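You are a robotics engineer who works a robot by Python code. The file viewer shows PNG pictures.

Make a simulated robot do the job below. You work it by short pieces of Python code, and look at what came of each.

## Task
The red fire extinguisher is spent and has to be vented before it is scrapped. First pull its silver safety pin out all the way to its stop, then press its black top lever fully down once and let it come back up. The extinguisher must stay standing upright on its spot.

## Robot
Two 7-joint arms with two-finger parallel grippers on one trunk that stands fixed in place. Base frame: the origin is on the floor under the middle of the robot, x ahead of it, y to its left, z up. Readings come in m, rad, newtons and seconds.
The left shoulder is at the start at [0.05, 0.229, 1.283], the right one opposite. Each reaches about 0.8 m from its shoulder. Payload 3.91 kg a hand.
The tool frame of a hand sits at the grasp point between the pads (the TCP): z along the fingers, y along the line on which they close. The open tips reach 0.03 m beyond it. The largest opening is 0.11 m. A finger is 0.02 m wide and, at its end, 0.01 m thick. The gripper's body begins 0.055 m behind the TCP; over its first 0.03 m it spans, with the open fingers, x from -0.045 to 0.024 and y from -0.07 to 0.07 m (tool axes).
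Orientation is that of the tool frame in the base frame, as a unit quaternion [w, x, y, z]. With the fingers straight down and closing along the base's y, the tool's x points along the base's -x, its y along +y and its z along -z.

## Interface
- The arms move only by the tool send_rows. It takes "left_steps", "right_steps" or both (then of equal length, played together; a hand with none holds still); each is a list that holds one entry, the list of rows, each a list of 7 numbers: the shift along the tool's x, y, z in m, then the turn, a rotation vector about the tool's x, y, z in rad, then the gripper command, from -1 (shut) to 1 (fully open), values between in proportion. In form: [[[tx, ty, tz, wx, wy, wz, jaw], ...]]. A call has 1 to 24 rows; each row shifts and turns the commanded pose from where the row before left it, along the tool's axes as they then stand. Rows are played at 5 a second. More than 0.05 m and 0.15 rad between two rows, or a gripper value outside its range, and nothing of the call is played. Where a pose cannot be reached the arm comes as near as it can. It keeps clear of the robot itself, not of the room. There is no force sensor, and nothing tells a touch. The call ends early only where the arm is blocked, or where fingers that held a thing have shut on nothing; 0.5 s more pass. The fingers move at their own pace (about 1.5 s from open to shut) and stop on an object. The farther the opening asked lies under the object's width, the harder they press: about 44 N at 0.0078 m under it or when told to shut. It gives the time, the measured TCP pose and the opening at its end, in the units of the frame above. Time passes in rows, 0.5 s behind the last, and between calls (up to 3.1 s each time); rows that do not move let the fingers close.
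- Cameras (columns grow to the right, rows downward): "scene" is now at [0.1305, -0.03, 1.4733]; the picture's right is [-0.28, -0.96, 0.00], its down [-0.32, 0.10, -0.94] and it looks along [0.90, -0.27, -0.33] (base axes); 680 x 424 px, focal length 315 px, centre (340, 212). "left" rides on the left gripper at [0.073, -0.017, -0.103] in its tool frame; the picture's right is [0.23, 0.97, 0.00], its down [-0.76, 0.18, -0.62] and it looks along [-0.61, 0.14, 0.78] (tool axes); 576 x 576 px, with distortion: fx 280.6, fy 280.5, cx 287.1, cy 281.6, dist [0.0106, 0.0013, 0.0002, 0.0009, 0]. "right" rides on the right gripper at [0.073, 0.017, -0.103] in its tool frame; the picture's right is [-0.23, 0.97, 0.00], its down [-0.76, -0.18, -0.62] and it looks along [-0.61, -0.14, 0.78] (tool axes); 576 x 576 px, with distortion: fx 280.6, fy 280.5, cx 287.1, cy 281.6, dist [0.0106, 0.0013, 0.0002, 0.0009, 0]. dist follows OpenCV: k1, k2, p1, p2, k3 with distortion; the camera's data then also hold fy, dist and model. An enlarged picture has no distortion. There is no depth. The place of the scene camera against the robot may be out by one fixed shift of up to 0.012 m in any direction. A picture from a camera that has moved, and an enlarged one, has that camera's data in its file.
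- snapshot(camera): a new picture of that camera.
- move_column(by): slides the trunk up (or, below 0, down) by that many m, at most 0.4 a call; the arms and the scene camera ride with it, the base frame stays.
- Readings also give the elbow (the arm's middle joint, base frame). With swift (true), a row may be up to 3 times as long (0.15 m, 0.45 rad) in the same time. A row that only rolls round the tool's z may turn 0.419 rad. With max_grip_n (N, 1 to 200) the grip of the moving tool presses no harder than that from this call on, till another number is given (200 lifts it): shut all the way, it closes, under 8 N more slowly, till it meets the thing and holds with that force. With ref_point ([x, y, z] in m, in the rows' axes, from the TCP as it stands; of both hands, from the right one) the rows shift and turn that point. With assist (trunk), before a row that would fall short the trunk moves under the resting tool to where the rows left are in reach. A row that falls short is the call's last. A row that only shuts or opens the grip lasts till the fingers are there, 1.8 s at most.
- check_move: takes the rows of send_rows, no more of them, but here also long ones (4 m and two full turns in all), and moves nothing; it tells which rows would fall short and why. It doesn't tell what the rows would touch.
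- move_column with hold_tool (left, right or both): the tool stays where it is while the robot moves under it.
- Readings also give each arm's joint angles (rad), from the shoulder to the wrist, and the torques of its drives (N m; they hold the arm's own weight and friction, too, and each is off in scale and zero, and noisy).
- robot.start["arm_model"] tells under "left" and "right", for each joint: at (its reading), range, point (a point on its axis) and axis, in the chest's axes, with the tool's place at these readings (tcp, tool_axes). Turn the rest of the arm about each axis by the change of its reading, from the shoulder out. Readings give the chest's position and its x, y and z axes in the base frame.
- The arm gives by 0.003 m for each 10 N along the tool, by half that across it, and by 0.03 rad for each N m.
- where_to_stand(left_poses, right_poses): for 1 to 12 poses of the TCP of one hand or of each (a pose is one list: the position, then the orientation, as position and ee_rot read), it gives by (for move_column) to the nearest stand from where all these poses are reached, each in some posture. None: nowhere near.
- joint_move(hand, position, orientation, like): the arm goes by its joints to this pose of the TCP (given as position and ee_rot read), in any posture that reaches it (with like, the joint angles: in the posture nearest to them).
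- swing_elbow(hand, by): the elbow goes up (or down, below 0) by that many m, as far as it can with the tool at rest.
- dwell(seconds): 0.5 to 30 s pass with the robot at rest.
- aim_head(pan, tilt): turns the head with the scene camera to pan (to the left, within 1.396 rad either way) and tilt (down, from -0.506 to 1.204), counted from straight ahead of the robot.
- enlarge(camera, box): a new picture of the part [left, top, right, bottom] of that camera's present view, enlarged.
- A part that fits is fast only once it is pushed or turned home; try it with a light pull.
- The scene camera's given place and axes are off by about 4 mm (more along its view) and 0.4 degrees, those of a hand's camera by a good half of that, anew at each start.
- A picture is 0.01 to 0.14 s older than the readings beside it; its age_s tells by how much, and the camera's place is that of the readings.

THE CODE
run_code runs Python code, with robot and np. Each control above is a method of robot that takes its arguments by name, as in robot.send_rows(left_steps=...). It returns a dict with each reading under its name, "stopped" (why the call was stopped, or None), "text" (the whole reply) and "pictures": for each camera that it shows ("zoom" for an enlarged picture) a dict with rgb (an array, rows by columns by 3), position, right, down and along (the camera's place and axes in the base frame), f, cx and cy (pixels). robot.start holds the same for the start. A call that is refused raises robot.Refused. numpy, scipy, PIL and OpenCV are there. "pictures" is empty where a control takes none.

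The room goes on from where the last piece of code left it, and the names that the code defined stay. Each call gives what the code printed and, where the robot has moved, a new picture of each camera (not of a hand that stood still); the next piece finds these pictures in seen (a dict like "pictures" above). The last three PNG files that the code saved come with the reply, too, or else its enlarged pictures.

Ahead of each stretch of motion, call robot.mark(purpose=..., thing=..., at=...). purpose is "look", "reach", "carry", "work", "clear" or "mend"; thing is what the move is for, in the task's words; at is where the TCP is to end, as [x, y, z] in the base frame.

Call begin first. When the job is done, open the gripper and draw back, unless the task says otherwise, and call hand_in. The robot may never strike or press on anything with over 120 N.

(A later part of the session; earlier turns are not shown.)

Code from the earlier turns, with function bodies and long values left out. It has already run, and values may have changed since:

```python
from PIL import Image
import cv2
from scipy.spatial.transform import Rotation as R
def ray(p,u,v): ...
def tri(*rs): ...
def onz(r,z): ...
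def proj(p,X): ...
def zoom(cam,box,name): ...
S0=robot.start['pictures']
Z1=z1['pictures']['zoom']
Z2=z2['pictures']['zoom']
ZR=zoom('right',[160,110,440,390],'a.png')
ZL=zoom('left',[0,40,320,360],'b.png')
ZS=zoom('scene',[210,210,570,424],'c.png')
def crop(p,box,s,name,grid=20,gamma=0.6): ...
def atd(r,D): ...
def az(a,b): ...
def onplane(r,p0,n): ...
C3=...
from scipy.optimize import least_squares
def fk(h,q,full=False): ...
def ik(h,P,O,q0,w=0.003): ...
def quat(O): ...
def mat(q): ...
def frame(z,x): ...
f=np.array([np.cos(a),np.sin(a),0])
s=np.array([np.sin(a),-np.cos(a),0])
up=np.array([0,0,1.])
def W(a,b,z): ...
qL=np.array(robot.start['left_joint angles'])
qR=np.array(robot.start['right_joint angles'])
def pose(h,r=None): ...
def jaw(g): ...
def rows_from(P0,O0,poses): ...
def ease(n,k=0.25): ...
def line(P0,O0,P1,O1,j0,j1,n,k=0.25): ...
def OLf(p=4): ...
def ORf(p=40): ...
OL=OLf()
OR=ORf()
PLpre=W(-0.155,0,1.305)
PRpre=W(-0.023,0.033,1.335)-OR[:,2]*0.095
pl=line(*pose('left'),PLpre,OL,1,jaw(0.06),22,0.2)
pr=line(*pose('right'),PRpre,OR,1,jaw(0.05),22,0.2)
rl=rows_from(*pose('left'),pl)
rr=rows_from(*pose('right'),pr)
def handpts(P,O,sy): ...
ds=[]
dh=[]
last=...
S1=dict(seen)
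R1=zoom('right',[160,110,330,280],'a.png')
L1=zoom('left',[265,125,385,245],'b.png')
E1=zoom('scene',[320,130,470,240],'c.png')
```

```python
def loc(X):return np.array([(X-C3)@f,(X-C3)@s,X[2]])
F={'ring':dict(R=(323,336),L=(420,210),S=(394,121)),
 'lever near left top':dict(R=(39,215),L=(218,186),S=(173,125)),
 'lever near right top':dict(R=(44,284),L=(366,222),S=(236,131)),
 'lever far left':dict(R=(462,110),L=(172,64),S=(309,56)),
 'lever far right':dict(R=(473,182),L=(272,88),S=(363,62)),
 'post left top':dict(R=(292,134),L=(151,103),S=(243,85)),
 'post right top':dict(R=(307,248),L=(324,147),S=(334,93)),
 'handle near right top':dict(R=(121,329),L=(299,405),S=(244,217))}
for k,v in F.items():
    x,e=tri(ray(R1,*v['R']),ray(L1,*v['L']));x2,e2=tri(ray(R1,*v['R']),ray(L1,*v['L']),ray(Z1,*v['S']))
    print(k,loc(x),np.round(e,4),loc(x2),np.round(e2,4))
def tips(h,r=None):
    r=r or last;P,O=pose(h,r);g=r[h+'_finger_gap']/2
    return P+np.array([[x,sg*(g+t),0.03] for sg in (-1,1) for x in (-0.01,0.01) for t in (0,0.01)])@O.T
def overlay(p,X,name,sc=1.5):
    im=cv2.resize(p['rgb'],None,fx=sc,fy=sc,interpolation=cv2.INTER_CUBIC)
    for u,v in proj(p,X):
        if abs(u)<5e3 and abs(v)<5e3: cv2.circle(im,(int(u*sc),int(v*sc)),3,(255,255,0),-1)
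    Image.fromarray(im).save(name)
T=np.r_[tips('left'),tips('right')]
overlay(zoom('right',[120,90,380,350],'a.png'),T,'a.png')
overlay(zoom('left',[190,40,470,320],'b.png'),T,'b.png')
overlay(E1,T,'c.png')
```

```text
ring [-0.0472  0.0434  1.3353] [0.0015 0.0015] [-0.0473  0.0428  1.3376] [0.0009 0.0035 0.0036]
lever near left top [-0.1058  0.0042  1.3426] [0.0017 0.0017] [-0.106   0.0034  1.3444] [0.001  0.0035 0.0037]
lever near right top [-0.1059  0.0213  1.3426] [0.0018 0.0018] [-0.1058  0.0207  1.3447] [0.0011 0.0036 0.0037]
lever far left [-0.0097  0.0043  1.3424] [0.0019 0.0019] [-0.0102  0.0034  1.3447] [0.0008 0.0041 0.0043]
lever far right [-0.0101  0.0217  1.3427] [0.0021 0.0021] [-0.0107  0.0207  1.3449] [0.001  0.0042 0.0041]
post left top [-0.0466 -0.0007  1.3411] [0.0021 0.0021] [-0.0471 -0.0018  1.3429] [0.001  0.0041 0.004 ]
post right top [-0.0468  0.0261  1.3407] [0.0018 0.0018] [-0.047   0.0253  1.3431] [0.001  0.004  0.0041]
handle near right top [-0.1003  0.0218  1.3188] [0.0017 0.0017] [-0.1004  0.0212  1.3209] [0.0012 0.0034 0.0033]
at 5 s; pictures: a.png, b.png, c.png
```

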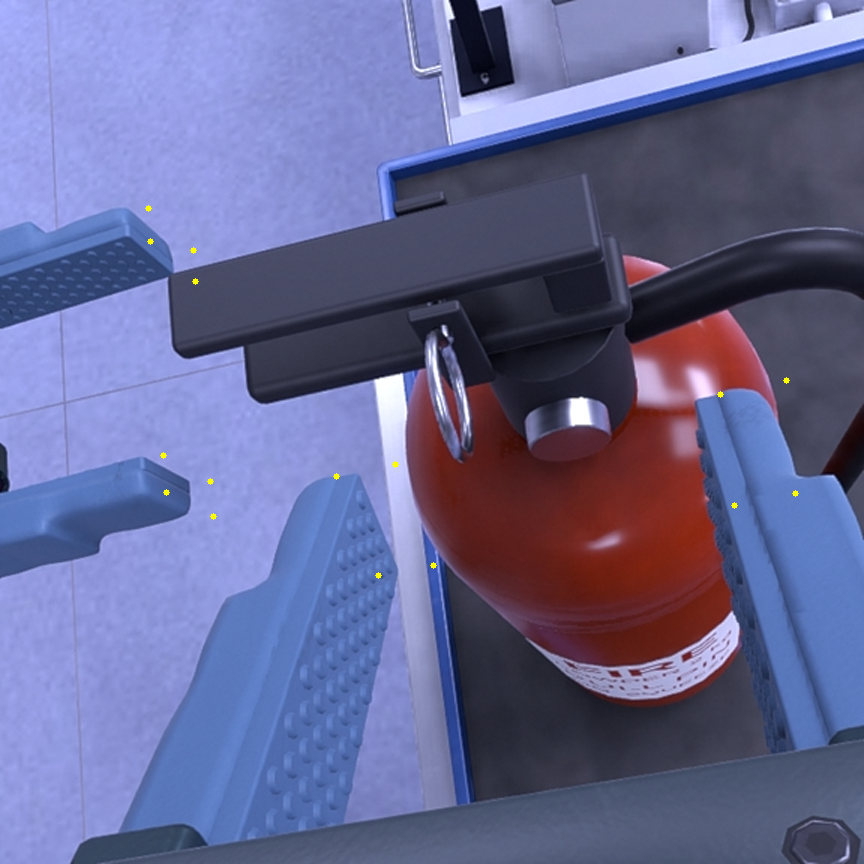

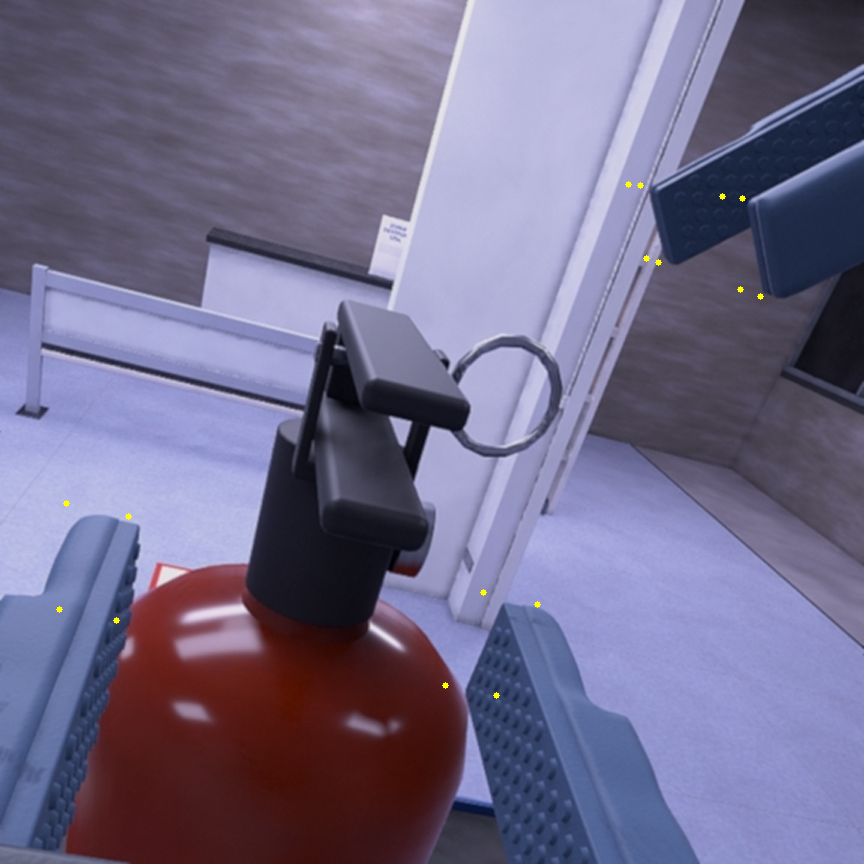

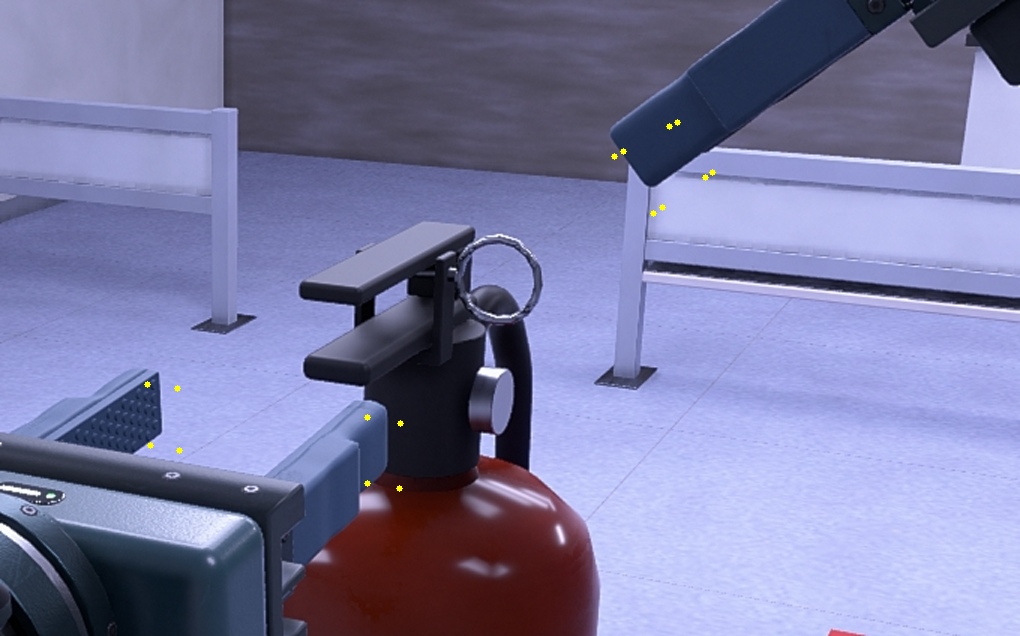

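```python
RA=robot.enlarge(camera='right',box=[120,90,380,350])['pictures']['zoom'];LA=robot.enlarge(camera='left',box=[190,40,470,320])['pictures']['zoom']
def corr(p,c):
    q=dict(p);M=np.c_[p['right'],p['down'],p['along']];M2=M@R.from_rotvec(c[3:]).as_matrix()
    q['position']=np.array(p['position'])+M@c[:3];q['right'],q['down'],q['along']=M2.T;return q
st1=last
tipobs=[('R',RA,'right',-1,1,(358,475)),('R',RA,'right',-1,-1,(398,570)),('R',RA,'right',1,1,(696,400)),
 ('R',RA,'left',-1,1,(134,231)),('R',RA,'left',-1,-1,(175,272)),('R',RA,'left',1,1,(145,457)),('R',RA,'left',1,-1,(189,480)),
 ('L',LA,'left',-1,1,(140,523)),('L',LA,'left',1,1,(505,603)),('L',LA,'left',1,-1,(466,692)),
 ('L',LA,'right',1,1,(657,187)),('L',LA,'right',1,-1,(674,266)),('L',LA,'right',-1,1,(748,201)),('L',LA,'right',-1,-1,(764,297)),
 ('S',E1,'left',-1,1,(161,371)),('S',E1,'left',-1,-1,(162,435)),('S',E1,'left',1,1,(360,400)),('S',E1,'right',-1,1,(609,130)),('S',E1,'right',-1,-1,(648,188))]
PP=dict(R=R1,L=L1,S=Z1);keys=list(F)
feat=[[(c,PP[c],uv) for c,uv in F[k].items()] for k in keys]
feat+=[[('R',ZR,(115,132)),('L',ZL,(120,75))],[('R',ZR,(543,377)),('L',ZL,(486,478)),('S',ZS,(30,225)),('R',R1,(251,104))],[('R',ZR,(302,321)),('S',Z2,(342,355))],[('R',ZR,(309,385)),('S',Z2,(347,253))],[('S',ZS,(215,89)),('R',S1['right'],(444,86))]]
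X0=np.array([tri(*[ray(p,*uv) for c,p,uv in o])[0] for o in feat])
def res(x):
    cs=dict(R=x[0:6],L=x[6:12],S=x[12:18]);ln,hw,dg=x[18:21];X=x[21:].reshape(-1,3);out=[]
    for c,p,h,sy,sx,uv in tipobs:
        P,O=pose(h,st1);Y=P+O@np.array([sx*hw,sy*(st1[h+'_finger_gap']/2+dg),ln]);D=np.linalg.norm(Y-p['position'])
        out+=list((proj(corr(p,cs[c]),Y)[0]-np.array(uv)/1.5)/p['f']*D/(0.0005+0.001*D))
    for o,Y in zip(feat,X):
        for c,p,uv in o:
            D=np.linalg.norm(Y-p['position']);out+=list((proj(corr(p,cs[c]),Y)[0]-np.array(uv))/p['f']*D/(0.0002+0.002*D))
    for c,sg,sr in (('R',0.0025,0.004),('L',0.0025,0.004),('S',0.008,0.007)):out+=list(cs[c][:3]/sg)+list(cs[c][3:]/sr)
    out+=[(ln-0.03)/0.004,(hw-0.01)/0.002,dg/0.001];return np.array(out)
sol=least_squares(res,np.r_[np.zeros(18),0.03,0.01,0,X0.ravel()],x_scale=0.001)
x=sol.x;CS=dict(right=x[0:6],left=x[6:12],scene=x[12:18]);print(CS,x[18:21],np.sqrt(np.mean(sol.fun**2)));print(sol.fun[:38].round(1))
XF=dict(zip(keys,x[21:].reshape(-1,3)))
for k in keys:print(k,loc(XF[k]))
print(x[21:].reshape(-1,3)[len(keys):])
Image.fromarray(RA['rgb']).save('a.png')
```

```text
{'right': array([ 0.0043, -0.0013,  0.0006, -0.0056,  0.0034, -0.0045]), 'left': array([-0.0022, -0.0018,  0.0008, -0.0023, -0.0042, -0.0053]), 'scene': array([ 0.0048,  0.0063,  0.0041,  0.0024, -0.0019,  0.0035])} [0.0299 0.0098 0.0011] 0.5400911063919764
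[ 0.2 -1.7  0.2 -0.8  0.5 -0.7 -1.6  0.9  0.5  0.5 -0.8 -0.   0.5  0.9
 -0.1  0.2  0.7  0.2  0.7  0.6  0.   1.   0.1 -0.4 -0.9  0.4 -0.7 -0.9
 -0.1  0.1  0.5 -0.6 -0.5 -0.   1.   0.3  0.9 -0.6]
ring [-0.0422  0.0423  1.3339]
lever near left top [-0.1012  0.003   1.341 ]
lever near right top [-0.101   0.0205  1.3412]
lever far left [-0.0051  0.0023  1.3407]
lever far right [-0.0054  0.0198  1.3411]
post left top [-0.0423 -0.0026  1.3393]
post right top [-0.0421  0.0247  1.3393]
handle near right top [-0.0954  0.021   1.317 ]
[[ 0.3471 -0.4297  0.9612]
 [ 0.8156  0.0514  0.9705]
 [ 0.6074 -0.2725  1.0116]
 [ 0.6078 -0.2718  1.1315]
 [ 1.1383 -0.2682  0.9711]]
at 5 s; pictures: a.png
```

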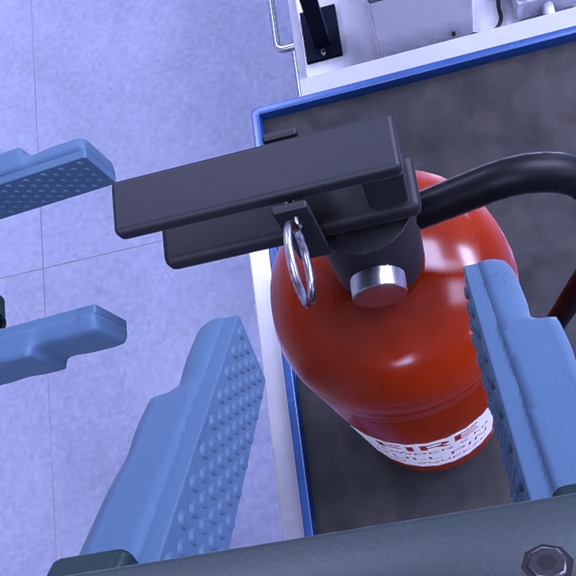

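```python
def go(L=None,Rr=None,**kw):
    global last
    a={}
    if L is not None:a['left_steps']=[rows_from(*pose('left'),L)]
    if Rr is not None:a['right_steps']=[rows_from(*pose('right'),Rr)]
    last=robot.send_rows(**a,**kw);show();return last
def show():
    print('t',last['t'],'stopped',last['stopped'])
    for h in('left','right'):
        P,O=pose(h);print(h,loc(P),'gap',last[h+'_finger_gap'],'rot err',R.from_matrix((OL if h=='left' else OR).T@O).as_rotvec(),'\n   q',last[h+'_joint angles'],'tau',last[h+'_joint torques'])
RING=W(-0.0422,0.0423,1.334)
PLg=W(-0.083,0.0116,1.3098);PRg=RING-OR[:,2]*0.023
robot.mark(purpose='reach',thing='fire extinguisher carrying handle (left hand) and safety pin (right hand)',at=[float(v) for v in PLg])
go(line(*pose('left'),PLg,OL,jaw(0.06),jaw(0.038),7),line(*pose('right'),PRg-OR[:,2]*0.028,OR,jaw(0.05),jaw(0.026),7))
def cz(cam,box,name):return corr(zoom(cam,box,name),CS[cam])
L2=cz('left',[190,130,410,350],'b.png');R2=cz('right',[150,120,400,370],'a.png');E2=cz('scene',[335,150,445,225],'c.png')
```

```text
t 6.8 stopped None
left [-0.0846  0.0088  1.3107] gap 0.0391 rot err [ 0.0013  0.0011 -0.0012] 
   q [1.836, -0.182, -1.976, 1.014, -0.284, -0.424, -0.787] tau [17.48, 2.24, 4.92, -3.17, -0.22, -0.83, -0.02]
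right [-0.0443  0.0797  1.3693] gap 0.0276 rot err [ 0.0007  0.0034 -0.0032] 
   q [-0.632, 2.426, 0.541, 1.155, -0.22, 0.965, -0.895] tau [17.03, 7.3, 4.8, -3.23, 0.41, -0.58, 0.03]
at 7 s; pictures: scene, right, left, b.png, a.png, c.png
```

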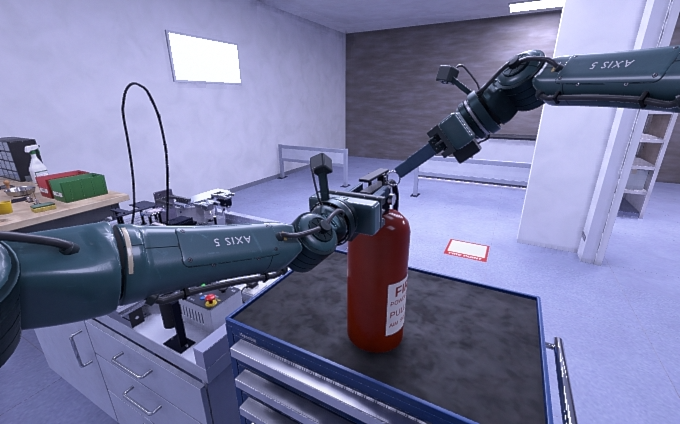

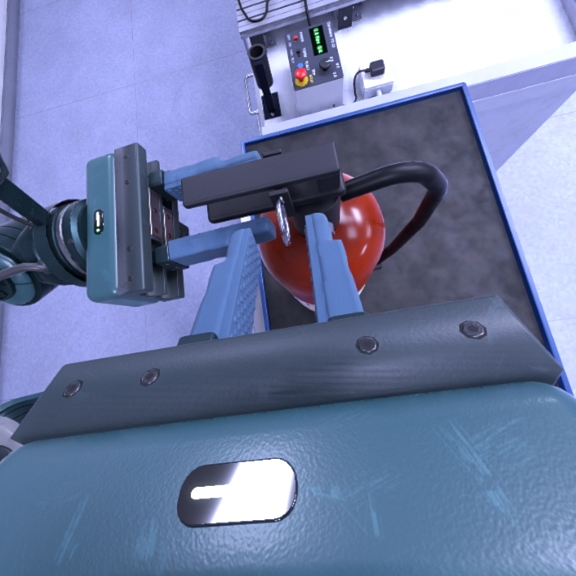

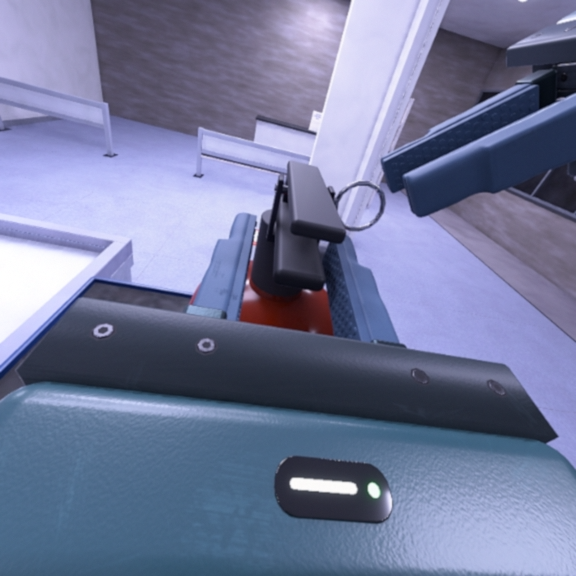

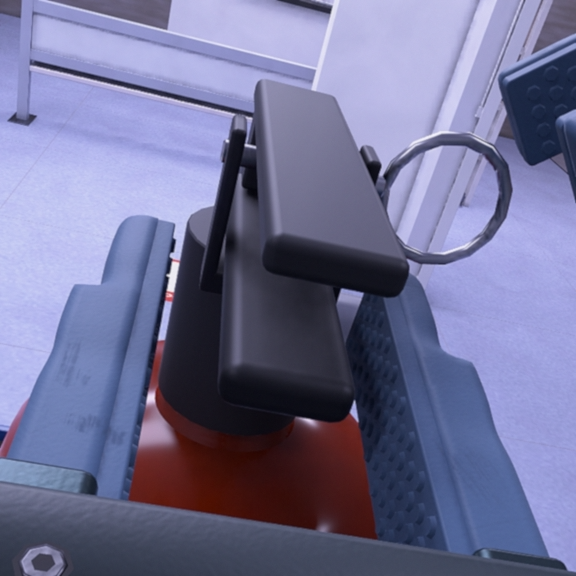

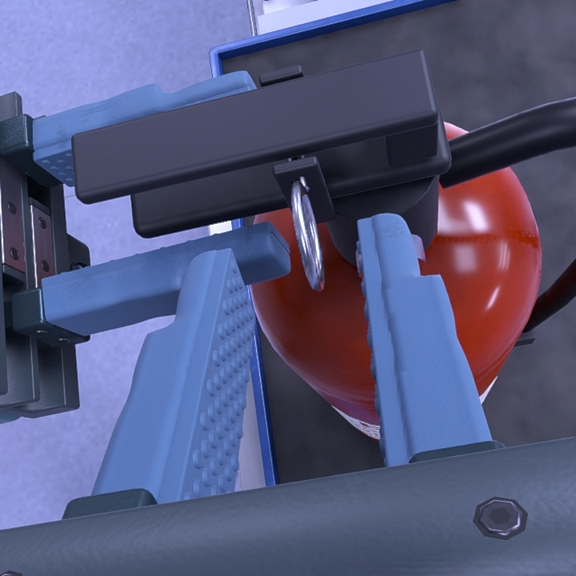

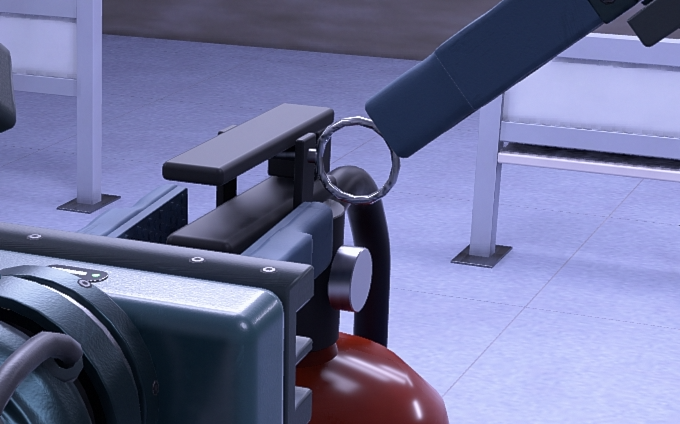

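```python
def shift(p,obs):
    # translation of the head model that best explains the picture
    def r(t):return np.concatenate([proj(p,XF[k]+t)[0]-np.array(uv) for k,uv in obs.items()])
    o=least_squares(r,np.zeros(3),x_scale=1e-3);return np.array([o.x@f,o.x@s,o.x[2]]),np.abs(o.fun).max()
print('L',shift(L2,{'ring':(447,197),'lever near left top':(275,236),'lever near right top':(408,263),'lever far left':(259,80),'lever far right':(333,96),'post left top':(240,118),'post right top':(369,152),'handle near right top':(351,390)}))
print('R',shift(R2,{'ring':(308,234),'lever near left top':(72,134),'lever near right top':(76,192),'lever far left':(423,50),'lever far right':(433,110),'post left top':(281,71),'post right top':(295,163),'handle near right top':(134,226)}))
X=np.array(list(XF.values()))
overlay(L2,np.r_[X,tips('left'),tips('right')],'a.png');overlay(R2,np.r_[X,tips('left'),tips('right')],'b.png');overlay(E2,np.r_[X,tips('left'),tips('right')],'c.png')
```

```text
L (array([-0.0003, -0.0015,  0.0017]), np.float64(3.1773163440433336))
R (array([ 0.0013,  0.0002, -0.0003]), np.float64(1.8845350302928239))
at 7 s; pictures: a.png, b.png, c.png
```

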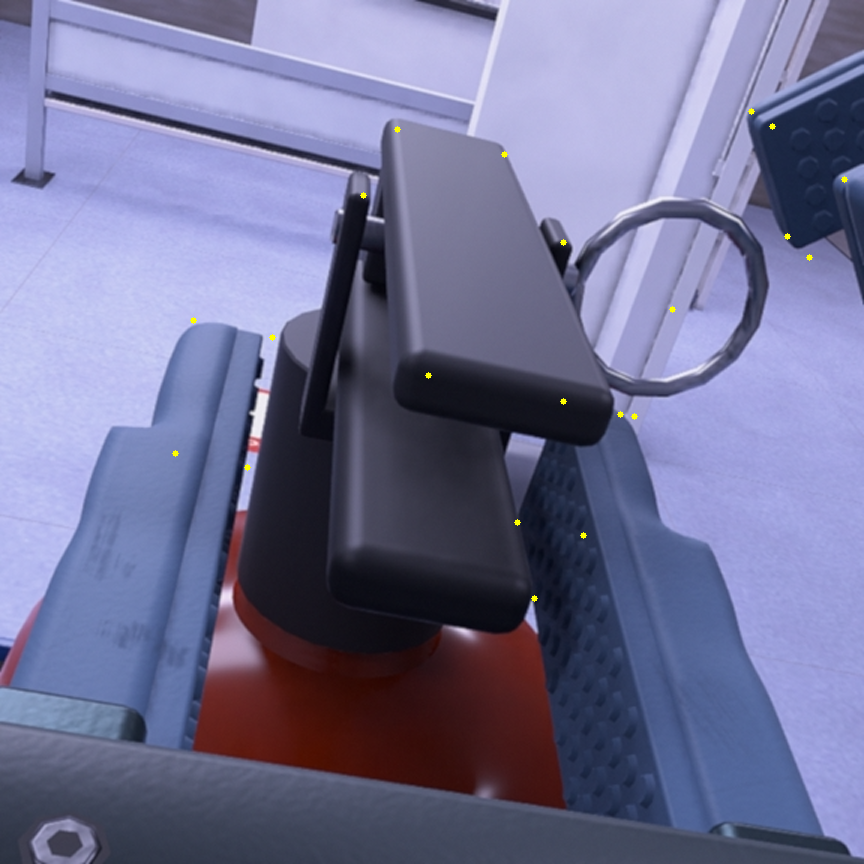

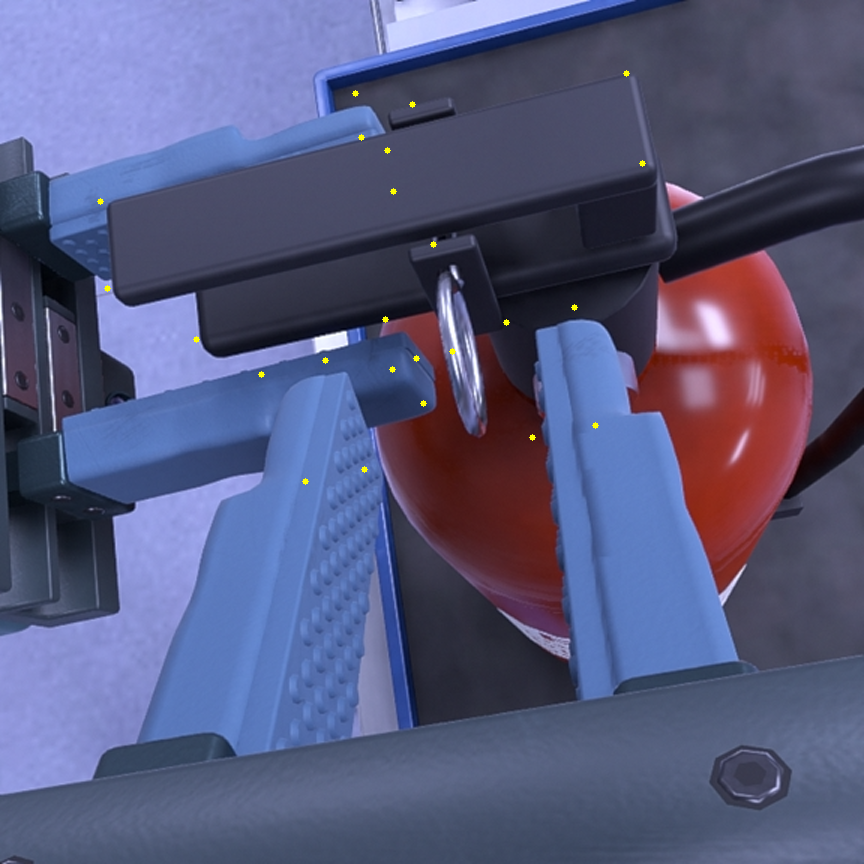

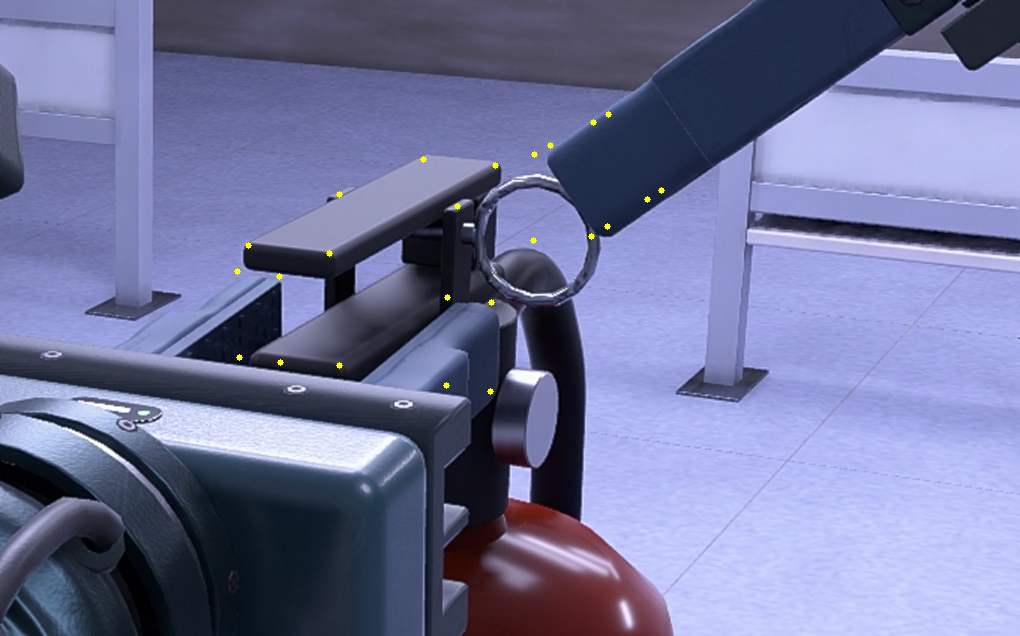

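```python
for st,pics in ((robot.start,S0),(st1,S1),(last,seen)):
    for h in ('left','right'):
        P,O=pose(h,st);p=pics[h];print(h,O.T@(p['position']-P),O.T@p['right'],O.T@p['along'])
print(R1['position'],S1['right']['position'],RA['position'],st1['pictures'].keys())
print(last['text'])
for st in (robot.start,st1,last):
    for h in ('left','right'):
        print(h,loc(fk(h,st[h+'_joint angles'])[0]),loc(pose(h,st)[0]))
```

```text
left [ 0.0733 -0.0165 -0.1016] [0.2322 0.9727 0.0017] [-0.6057  0.1432  0.7827]
right [ 0.073   0.017  -0.1036] [-0.2282  0.9736  0.0015] [-0.6076 -0.1436  0.781 ]
left [ 0.0741 -0.0166 -0.104 ] [0.2262 0.974  0.0007] [-0.6063  0.1402  0.7828]
right [ 0.0743  0.0153 -0.104 ] [-0.2275  0.9737  0.0003] [-0.6083 -0.1424  0.7808]
left [ 0.0734 -0.017  -0.1021] [ 0.2279  0.9737 -0.0001] [-0.6054  0.1417  0.7832]
right [ 0.0717  0.0187 -0.1027] [-0.2283  0.9736 -0.0001] [-0.6064 -0.1421  0.7824]
[ 0.5948 -0.3768  1.5188] [ 0.5948 -0.3768  1.5188] [ 0.5948 -0.3768  1.5188] dict_keys([])
t: 6.8
left_position: [0.6299, -0.2299, 1.3107]
left_ee_rot: [0.28, 0.63, -0.26, 0.676]
left_finger_gap: 0.0391
left_joint angles: [1.836, -0.182, -1.976, 1.014, -0.284, -0.424, -0.787]
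left_joint torques: [17.48, 2.24, 4.92, -3.17, -0.22, -0.83, -0.02]
left_elbow: [0.3424, 0.1556, 1.3525]
right_position: [0.6083, -0.3085, 1.3693]
right_ee_rot: [-0.162, 0.836, 0.348, 0.392]
right_finger_gap: 0.0276
right_joint angles: [-0.632, 2.426, 0.541, 1.155, -0.22, 0.965, -0.895]
right_joint torques: [17.03, 7.3, 4.8, -3.23, 0.41, -0.58, 0.03]
right_elbow: [0.2059, -0.4269, 1.4638]
left joints allow a turn about the tool's z of: [1.222, -3.491]
right joints allow a turn about the tool's z of: [4.014, -2.443]
trunk travel left (down, up): [-0.503, 0.0]
chest position: [-0.0001, -0.0, 1.2806]
chest axes: [[1.0, 0.0, 0.0], [0.0, 1.0, 0.0], [0.0, 0.0, 1.0]]
head pan, tilt: [-0.288, 0.34]
left [-0.4782  0.0989  1.5013] [-0.4777  0.0991  1.5042]
right [-0.3398  0.2909  1.5015] [-0.3403  0.291   1.5037]
left [-0.1556 -0.0003  1.3037] [-0.1552  0.0006  1.304 ]
right [-0.0219  0.1059  1.3942] [-0.0204  0.1058  1.3949]
left [-0.0835  0.0097  1.3077] [-0.0846  0.0088  1.3107]
right [-0.0433  0.08    1.3662] [-0.0443  0.0797  1.3693]
at 7 s; pictures: none, as the robot has not moved
```

```python
states=((robot.start,S0),(st1,S1),(last,dict(seen)));st2=last;S2=dict(seen)
CT={};CM={}
for h in('left','right'):
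    CT[h]=np.array([0.073,-0.017 if h=='left' else 0.017,-0.103])
    CM[h]=R.from_matrix([pose(h,st)[1].T@np.c_[p[h]['right'],p[h]['down'],p[h]['along']] for st,p in states]).mean().as_matrix()
def cpose(h,p):
    O=R.from_matrix(np.c_[p['right'],p['down'],p['along']]@CM[h].T).as_matrix();return np.array(p['position'])-O@CT[h],O
L2r=robot.enlarge(camera='left',box=[190,130,410,350])['pictures']['zoom'];R2r=robot.enlarge(camera='right',box=[150,120,400,370])['pictures']['zoom'];E2r=robot.enlarge(camera='scene',box=[335,150,445,225])['pictures']['zoom']
tip2=[('L',L2r,'left',-1,1,(262,334)),('L',L2r,'right',1,1,(748,121)),('L',L2r,'right',1,-1,(792,249)),('L',L2r,'right',-1,1,(833,182)),
 ('R',R2r,'right',-1,1,(347,374)),('R',R2r,'right',1,1,(537,330)),('R',R2r,'right',-1,-1,(382,474)),('R',R2r,'left',1,1,(401,334)),('R',R2r,'left',1,-1,(434,372)),
 ('S',E2r,'left',-1,1,(281,279)),('S',E2r,'right',-1,1,(547,158)),('S',E2r,'right',-1,-1,(603,239))]
TO=[(o,cpose(o[2],S1[o[2]]),st1[o[2]+'_finger_gap']) for o in tipobs]+[(o,cpose(o[2],S2[o[2]]),st2[o[2]+'_finger_gap']) for o in tip2]
oL={'ring':(447,197),'lever near left top':(275,236),'lever near right top':(408,263),'lever far left':(259,80),'lever far right':(333,96),'post left top':(240,118),'post right top':(369,152),'handle near right top':(351,390)}
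oR={'ring':(308,234),'lever near left top':(72,134),'lever near right top':(76,192),'lever far left':(423,50),'lever far right':(433,110),'post left top':(281,71),'post right top':(295,163),'handle near right top':(134,226)}
feat2=[list(o) for o in feat]
for i,k in enumerate(keys):feat2[i]+=[('L',L2r,oL[k]),('R',R2r,oR[k])]
def res(x):
    cs=dict(R=x[0:6],L=x[6:12],S=x[12:18]);ln,hw,dg=x[18:21];X=x[21:].reshape(-1,3);out=[]
    for (c,p,h,sy,sx,uv),(P,O),g in TO:
        Y=P+O@np.array([sx*hw,sy*(g/2+dg),ln]);D=np.linalg.norm(Y-p['position'])
        out+=list((proj(corr(p,cs[c]),Y)[0]-np.array(uv)/1.5)/p['f']*D/(0.0004+0.001*D))
    for o,Y in zip(feat2,X):
        for c,p,uv in o:
            D=np.linalg.norm(Y-p['position']);out+=list((proj(corr(p,cs[c]),Y)[0]-np.array(uv))/p['f']*D/(0.0002+0.002*D))
    for c,sg,sr in (('R',0.0025,0.004),('L',0.0025,0.004),('S',0.008,0.007)):out+=list(cs[c][:3]/sg)+list(cs[c][3:]/sr)
    out+=[(ln-0.03)/0.004,(hw-0.01)/0.002,dg/0.001];return np.array(out)
sol=least_squares(res,x,x_scale=0.001)
x=sol.x;CS=dict(right=x[0:6],left=x[6:12],scene=x[12:18]);print(CS,x[18:21],np.sqrt(np.mean(sol.fun**2)))
XF=dict(zip(keys,x[21:].reshape(-1,3)))
for k in keys:print(k,loc(XF[k]))
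for h in('left','right'):print(h,loc(cpose(h,S1[h])[0]),loc(cpose(h,S2[h])[0]))
Image.fromarray(E2r['rgb']).save('a.png')
```

```text
{'right': array([ 0.0018, -0.0017, -0.0006, -0.0059,  0.0074, -0.0075]), 'left': array([-0.0011,  0.0004, -0.002 ,  0.0043, -0.0059, -0.009 ]), 'scene': array([ 0.0051,  0.0075, -0.0008,  0.0053, -0.0034,  0.001 ])} [0.0296 0.0099 0.0013] 0.9598982033005732
ring [-0.0429  0.0426  1.3357]
lever near left top [-0.1022  0.0028  1.342 ]
lever near right top [-0.102   0.0207  1.3424]
lever far left [-0.0061  0.0019  1.3421]
lever far right [-0.0065  0.0196  1.3428]
post left top [-0.043  -0.0026  1.3409]
post right top [-0.0428  0.0245  1.3408]
handle near right top [-0.0968  0.0211  1.3179]
left [-0.1563  0.0008  1.3049] [-0.0837  0.0088  1.3113]
right [-0.022   0.1058  1.3965] [-0.0426  0.0801  1.3681]
at 7 s; pictures: a.png
```

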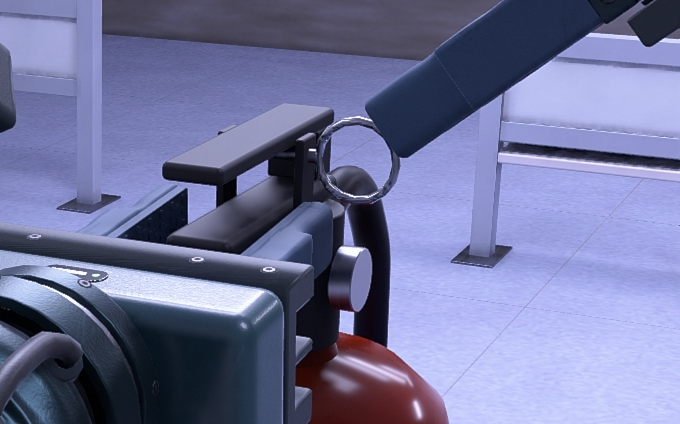

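```python
def rel(h,d,j0,j1,n,k=0.3):
    P,O=pose(h);return line(P,O,P+d[0]*f+d[1]*s+d[2]*up,O,j0,j1,n,k)
RING=W(-0.0426,0.0425,1.335);PRg=RING-OR[:,2]*0.023
d=loc(PRg)-np.array([-0.0434,0.080,1.3685]);print(d)
robot.mark(purpose='reach',thing='safety pin ring, with the left hand holding the carrying handle',at=[float(v) for v in PRg])
Lp=rel('left',[0,0.0016,0],-1,-1,1);Lp+=[Lp[-1]]*4
go(Lp,rel('right',d,jaw(0.026),jaw(0.018),5))
L3=cz('left',[220,110,440,330],'b.png');R3=cz('right',[150,120,400,370],'a.png');E3=cz('scene',[335,150,445,225],'c.png')
```

```text
[ 0.0008 -0.0199 -0.0187]
t 8.2 stopped None
left [-0.0834  0.0111  1.3093] gap 0.022 rot err [ 0.0013  0.0011 -0.0012] 
   q [1.836, -0.185, -1.976, 1.012, -0.284, -0.424, -0.789] tau [16.76, 3.71, 4.74, -4.26, -0.32, -0.99, 0.04]
right [-0.0448  0.0598  1.3486] gap 0.0174 rot err [0.0067 0.     0.0025] 
   q [-0.693, 2.454, 0.56, 1.143, -0.202, 0.925, -0.901] tau [18.31, 6.08, 4.69, -2.99, 0.35, -0.64, 0.0]
at 8 s; pictures: scene, right, left, b.png, a.png, c.png
```

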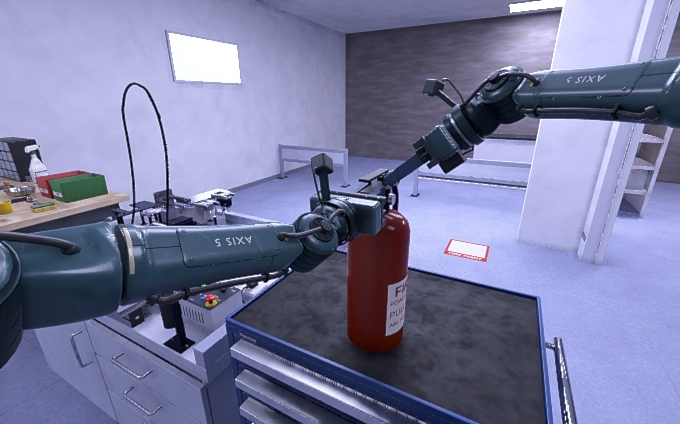

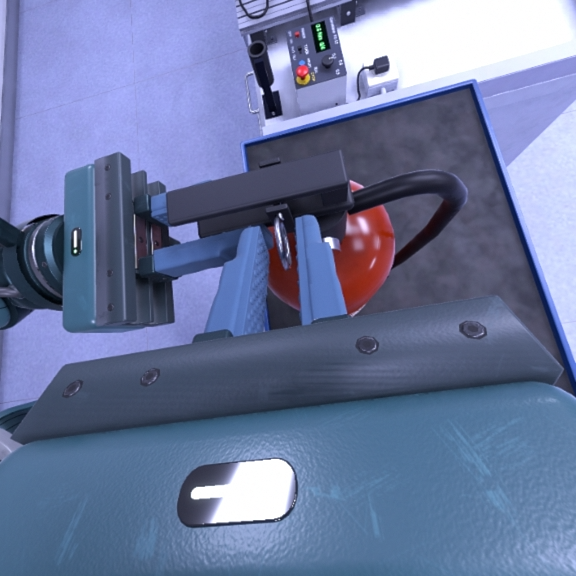

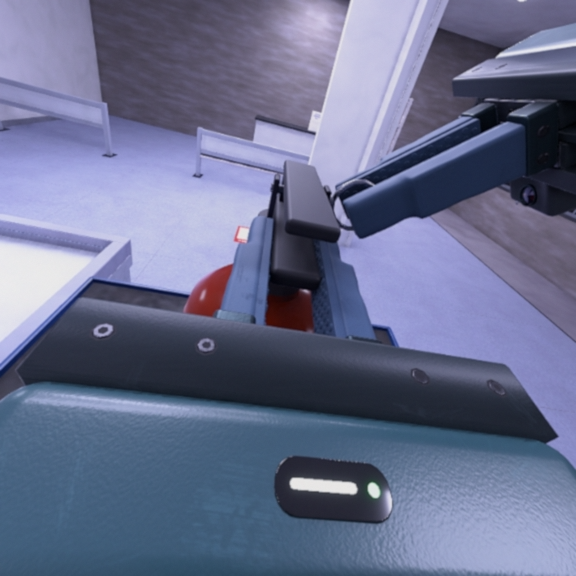

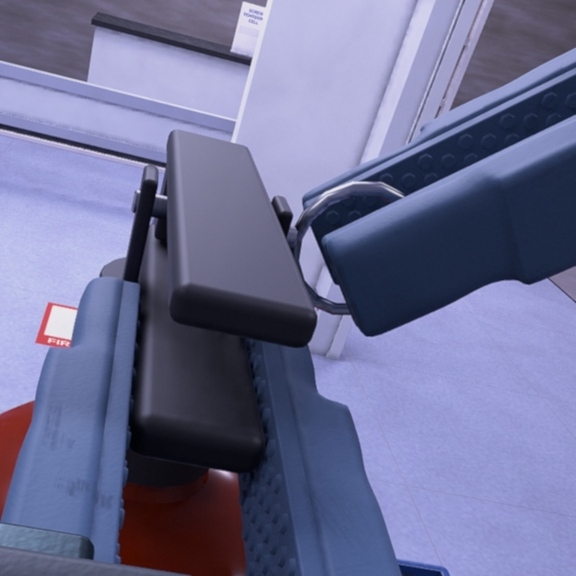

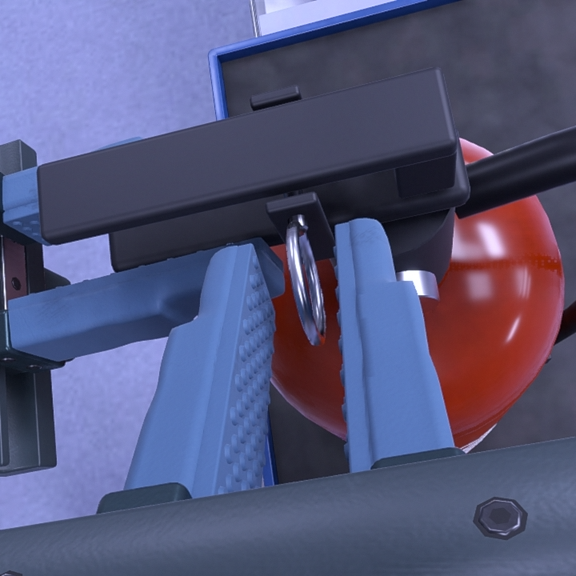

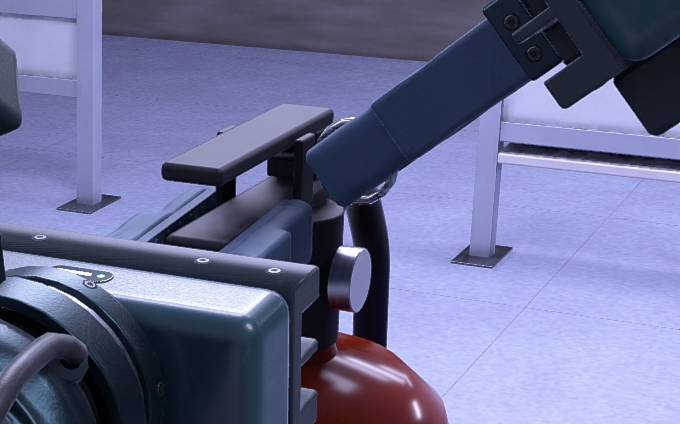

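```python
st3=last
robot.mark(purpose='work',thing='silver safety pin',at=[float(v) for v in PRg+0.034*s])
P,O=pose('right');P1=P+0.0007*f
pp=[(P1,O,-1)]*3+line(P1,O,P1+0.034*(s+0.008*f),O,-1,-1,7,0.3)
go(None,pp)
L4=cz('left',[250,110,470,330],'b.png');R4=cz('right',[150,70,400,320],'a.png');E4=cz('scene',[335,150,445,225],'c.png')
```

```text
t 11.0 stopped None
left [-0.0832  0.0139  1.3107] gap 0.022 rot err [-0.0047  0.0029  0.0055] 
   q [1.836, -0.185, -1.974, 1.016, -0.293, -0.422, -0.789] tau [15.95, 6.6, 3.65, -5.64, 0.32, -1.28, 0.12]
right [-0.0434  0.0918  1.3489] gap 0.0031 rot err [-0.003   0.0078  0.0012] 
   q [-0.621, 2.361, 0.545, 1.234, -0.271, 0.92, -0.888] tau [14.91, 4.08, 2.58, -2.82, -0.33, 1.42, 0.02]
at 11 s; pictures: scene, right, left, b.png, a.png, c.png
```

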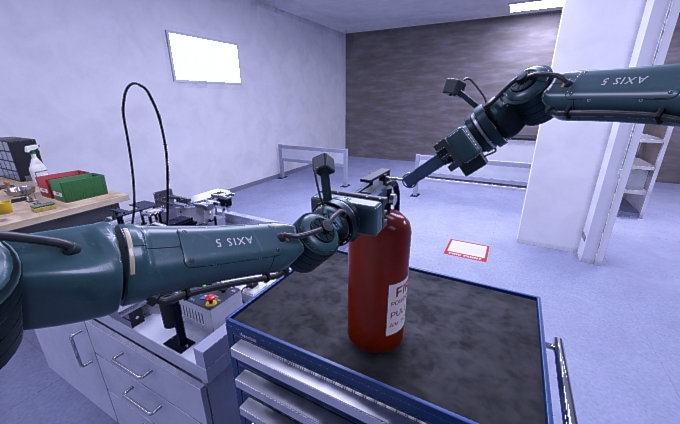

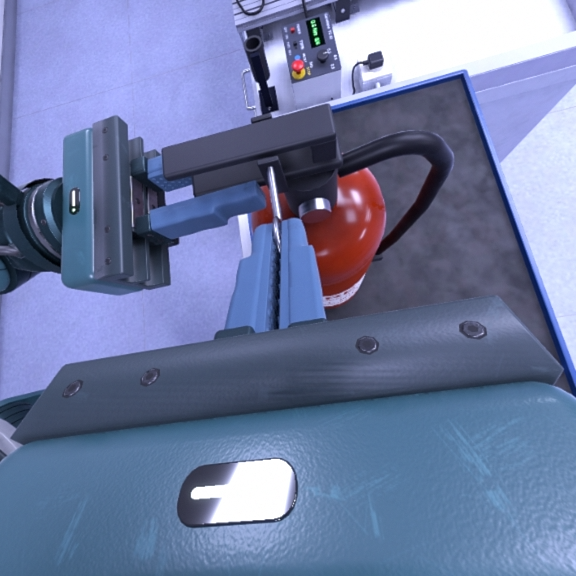

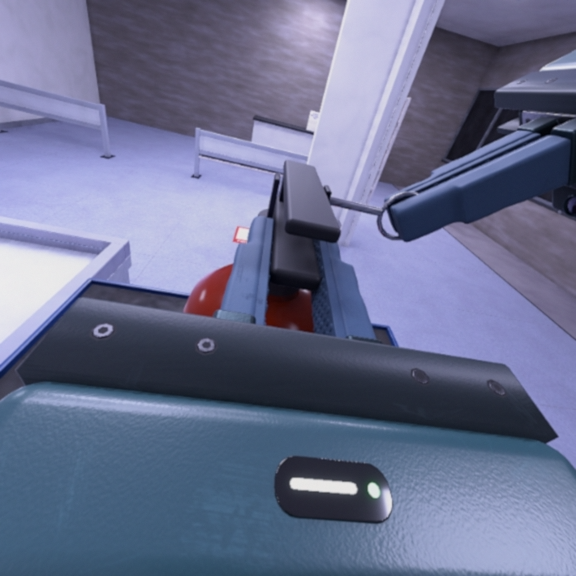

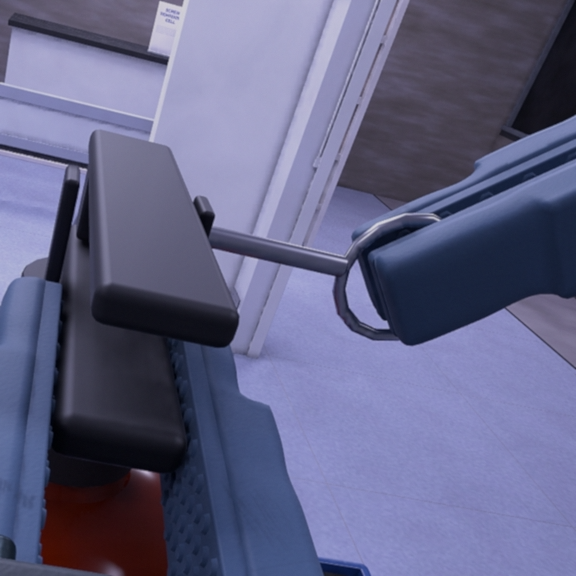

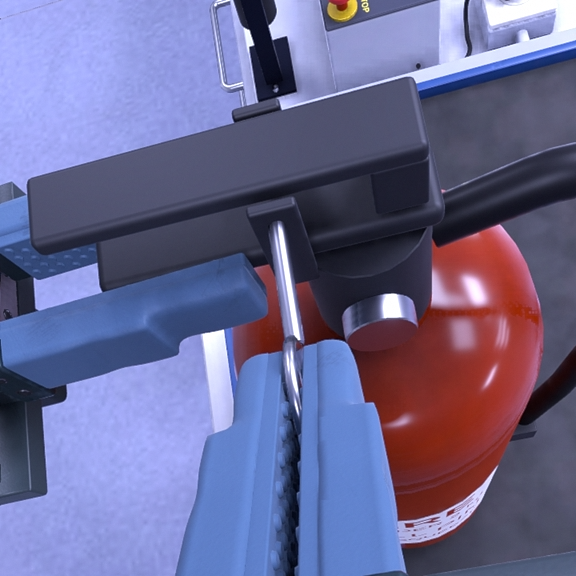

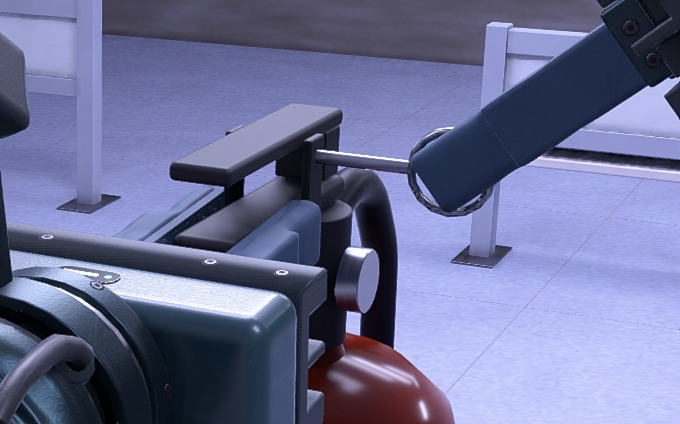

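```python
def force(h,a,b):
    P,O,pts,ax=fk(h,b[h+'_joint angles'],True);P=P+O[:,2]*0.02
    J=np.cross(ax,P-pts);dt=np.array(b[h+'_joint torques'])-np.array(a[h+'_joint torques'])
    w=np.array([1,1,1,1,4,4,4.]);Fv=np.linalg.lstsq(np.r_[J*w[:,None],0.05*np.eye(3)],np.r_[dt*w,0,0,0],rcond=None)[0];return np.array([Fv@f,Fv@s,Fv[2]])
print(force('left',st3,last),force('right',st3,last))
def onf(p,u,v,ff=-0.0426):return loc(onplane(ray(p,u,v),C3+ff*f,f))
print(onf(L4,212,238),onf(L4,349,266));print(onf(E4,317,157),onf(E4,411,166));print(onf(E3,305,136),onf(E4,313,136))
st4=last
```

```text
[ 1.3502 -4.372  -1.9714] [-4.2166  8.897  -4.856 ]
[-0.0426  0.0301  1.3337] [-0.0426  0.0606  1.3343]
[-0.0426  0.0286  1.335 ] [-0.0426  0.0601  1.3356]
[-0.0426  0.025   1.3417] [-0.0426  0.0269  1.3418]
at 11 s; pictures: none, as the robot has not moved
```

```python
robot.mark(purpose='work',thing='silver safety pin',at=[float(v) for v in PRg+0.042*s])
go(None,rel('right',[0,0.008,0],-1,-1,3))
L5=cz('left',[250,110,470,330],'b.png');R5=cz('right',[150,70,400,320],'a.png');E5=cz('scene',[335,150,445,225],'c.png')
print(force('left',st3,last),force('right',st3,last))
```

```text
t 11.9 stopped None
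left [-0.0831  0.0173  1.3118] gap 0.022 rot err [-0.0145  0.0062  0.0157] 
   q [1.838, -0.188, -1.97, 1.019, -0.305, -0.421, -0.791] tau [14.09, 10.26, 2.36, -7.91, 0.98, -1.84, 0.42]
right [-0.0451  0.0959  1.3493] gap 0.0031 rot err [-0.0079  0.0181  0.0071] 
   q [-0.606, 2.342, 0.538, 1.255, -0.276, 0.909, -0.888] tau [16.77, 2.1, 1.76, -3.52, -0.83, 2.02, -0.1]
[  5.4527 -10.4008  -4.2799] [-5.076  17.3895 -2.8254]
at 12 s; pictures: scene, right, left, b.png, a.png, c.png
```

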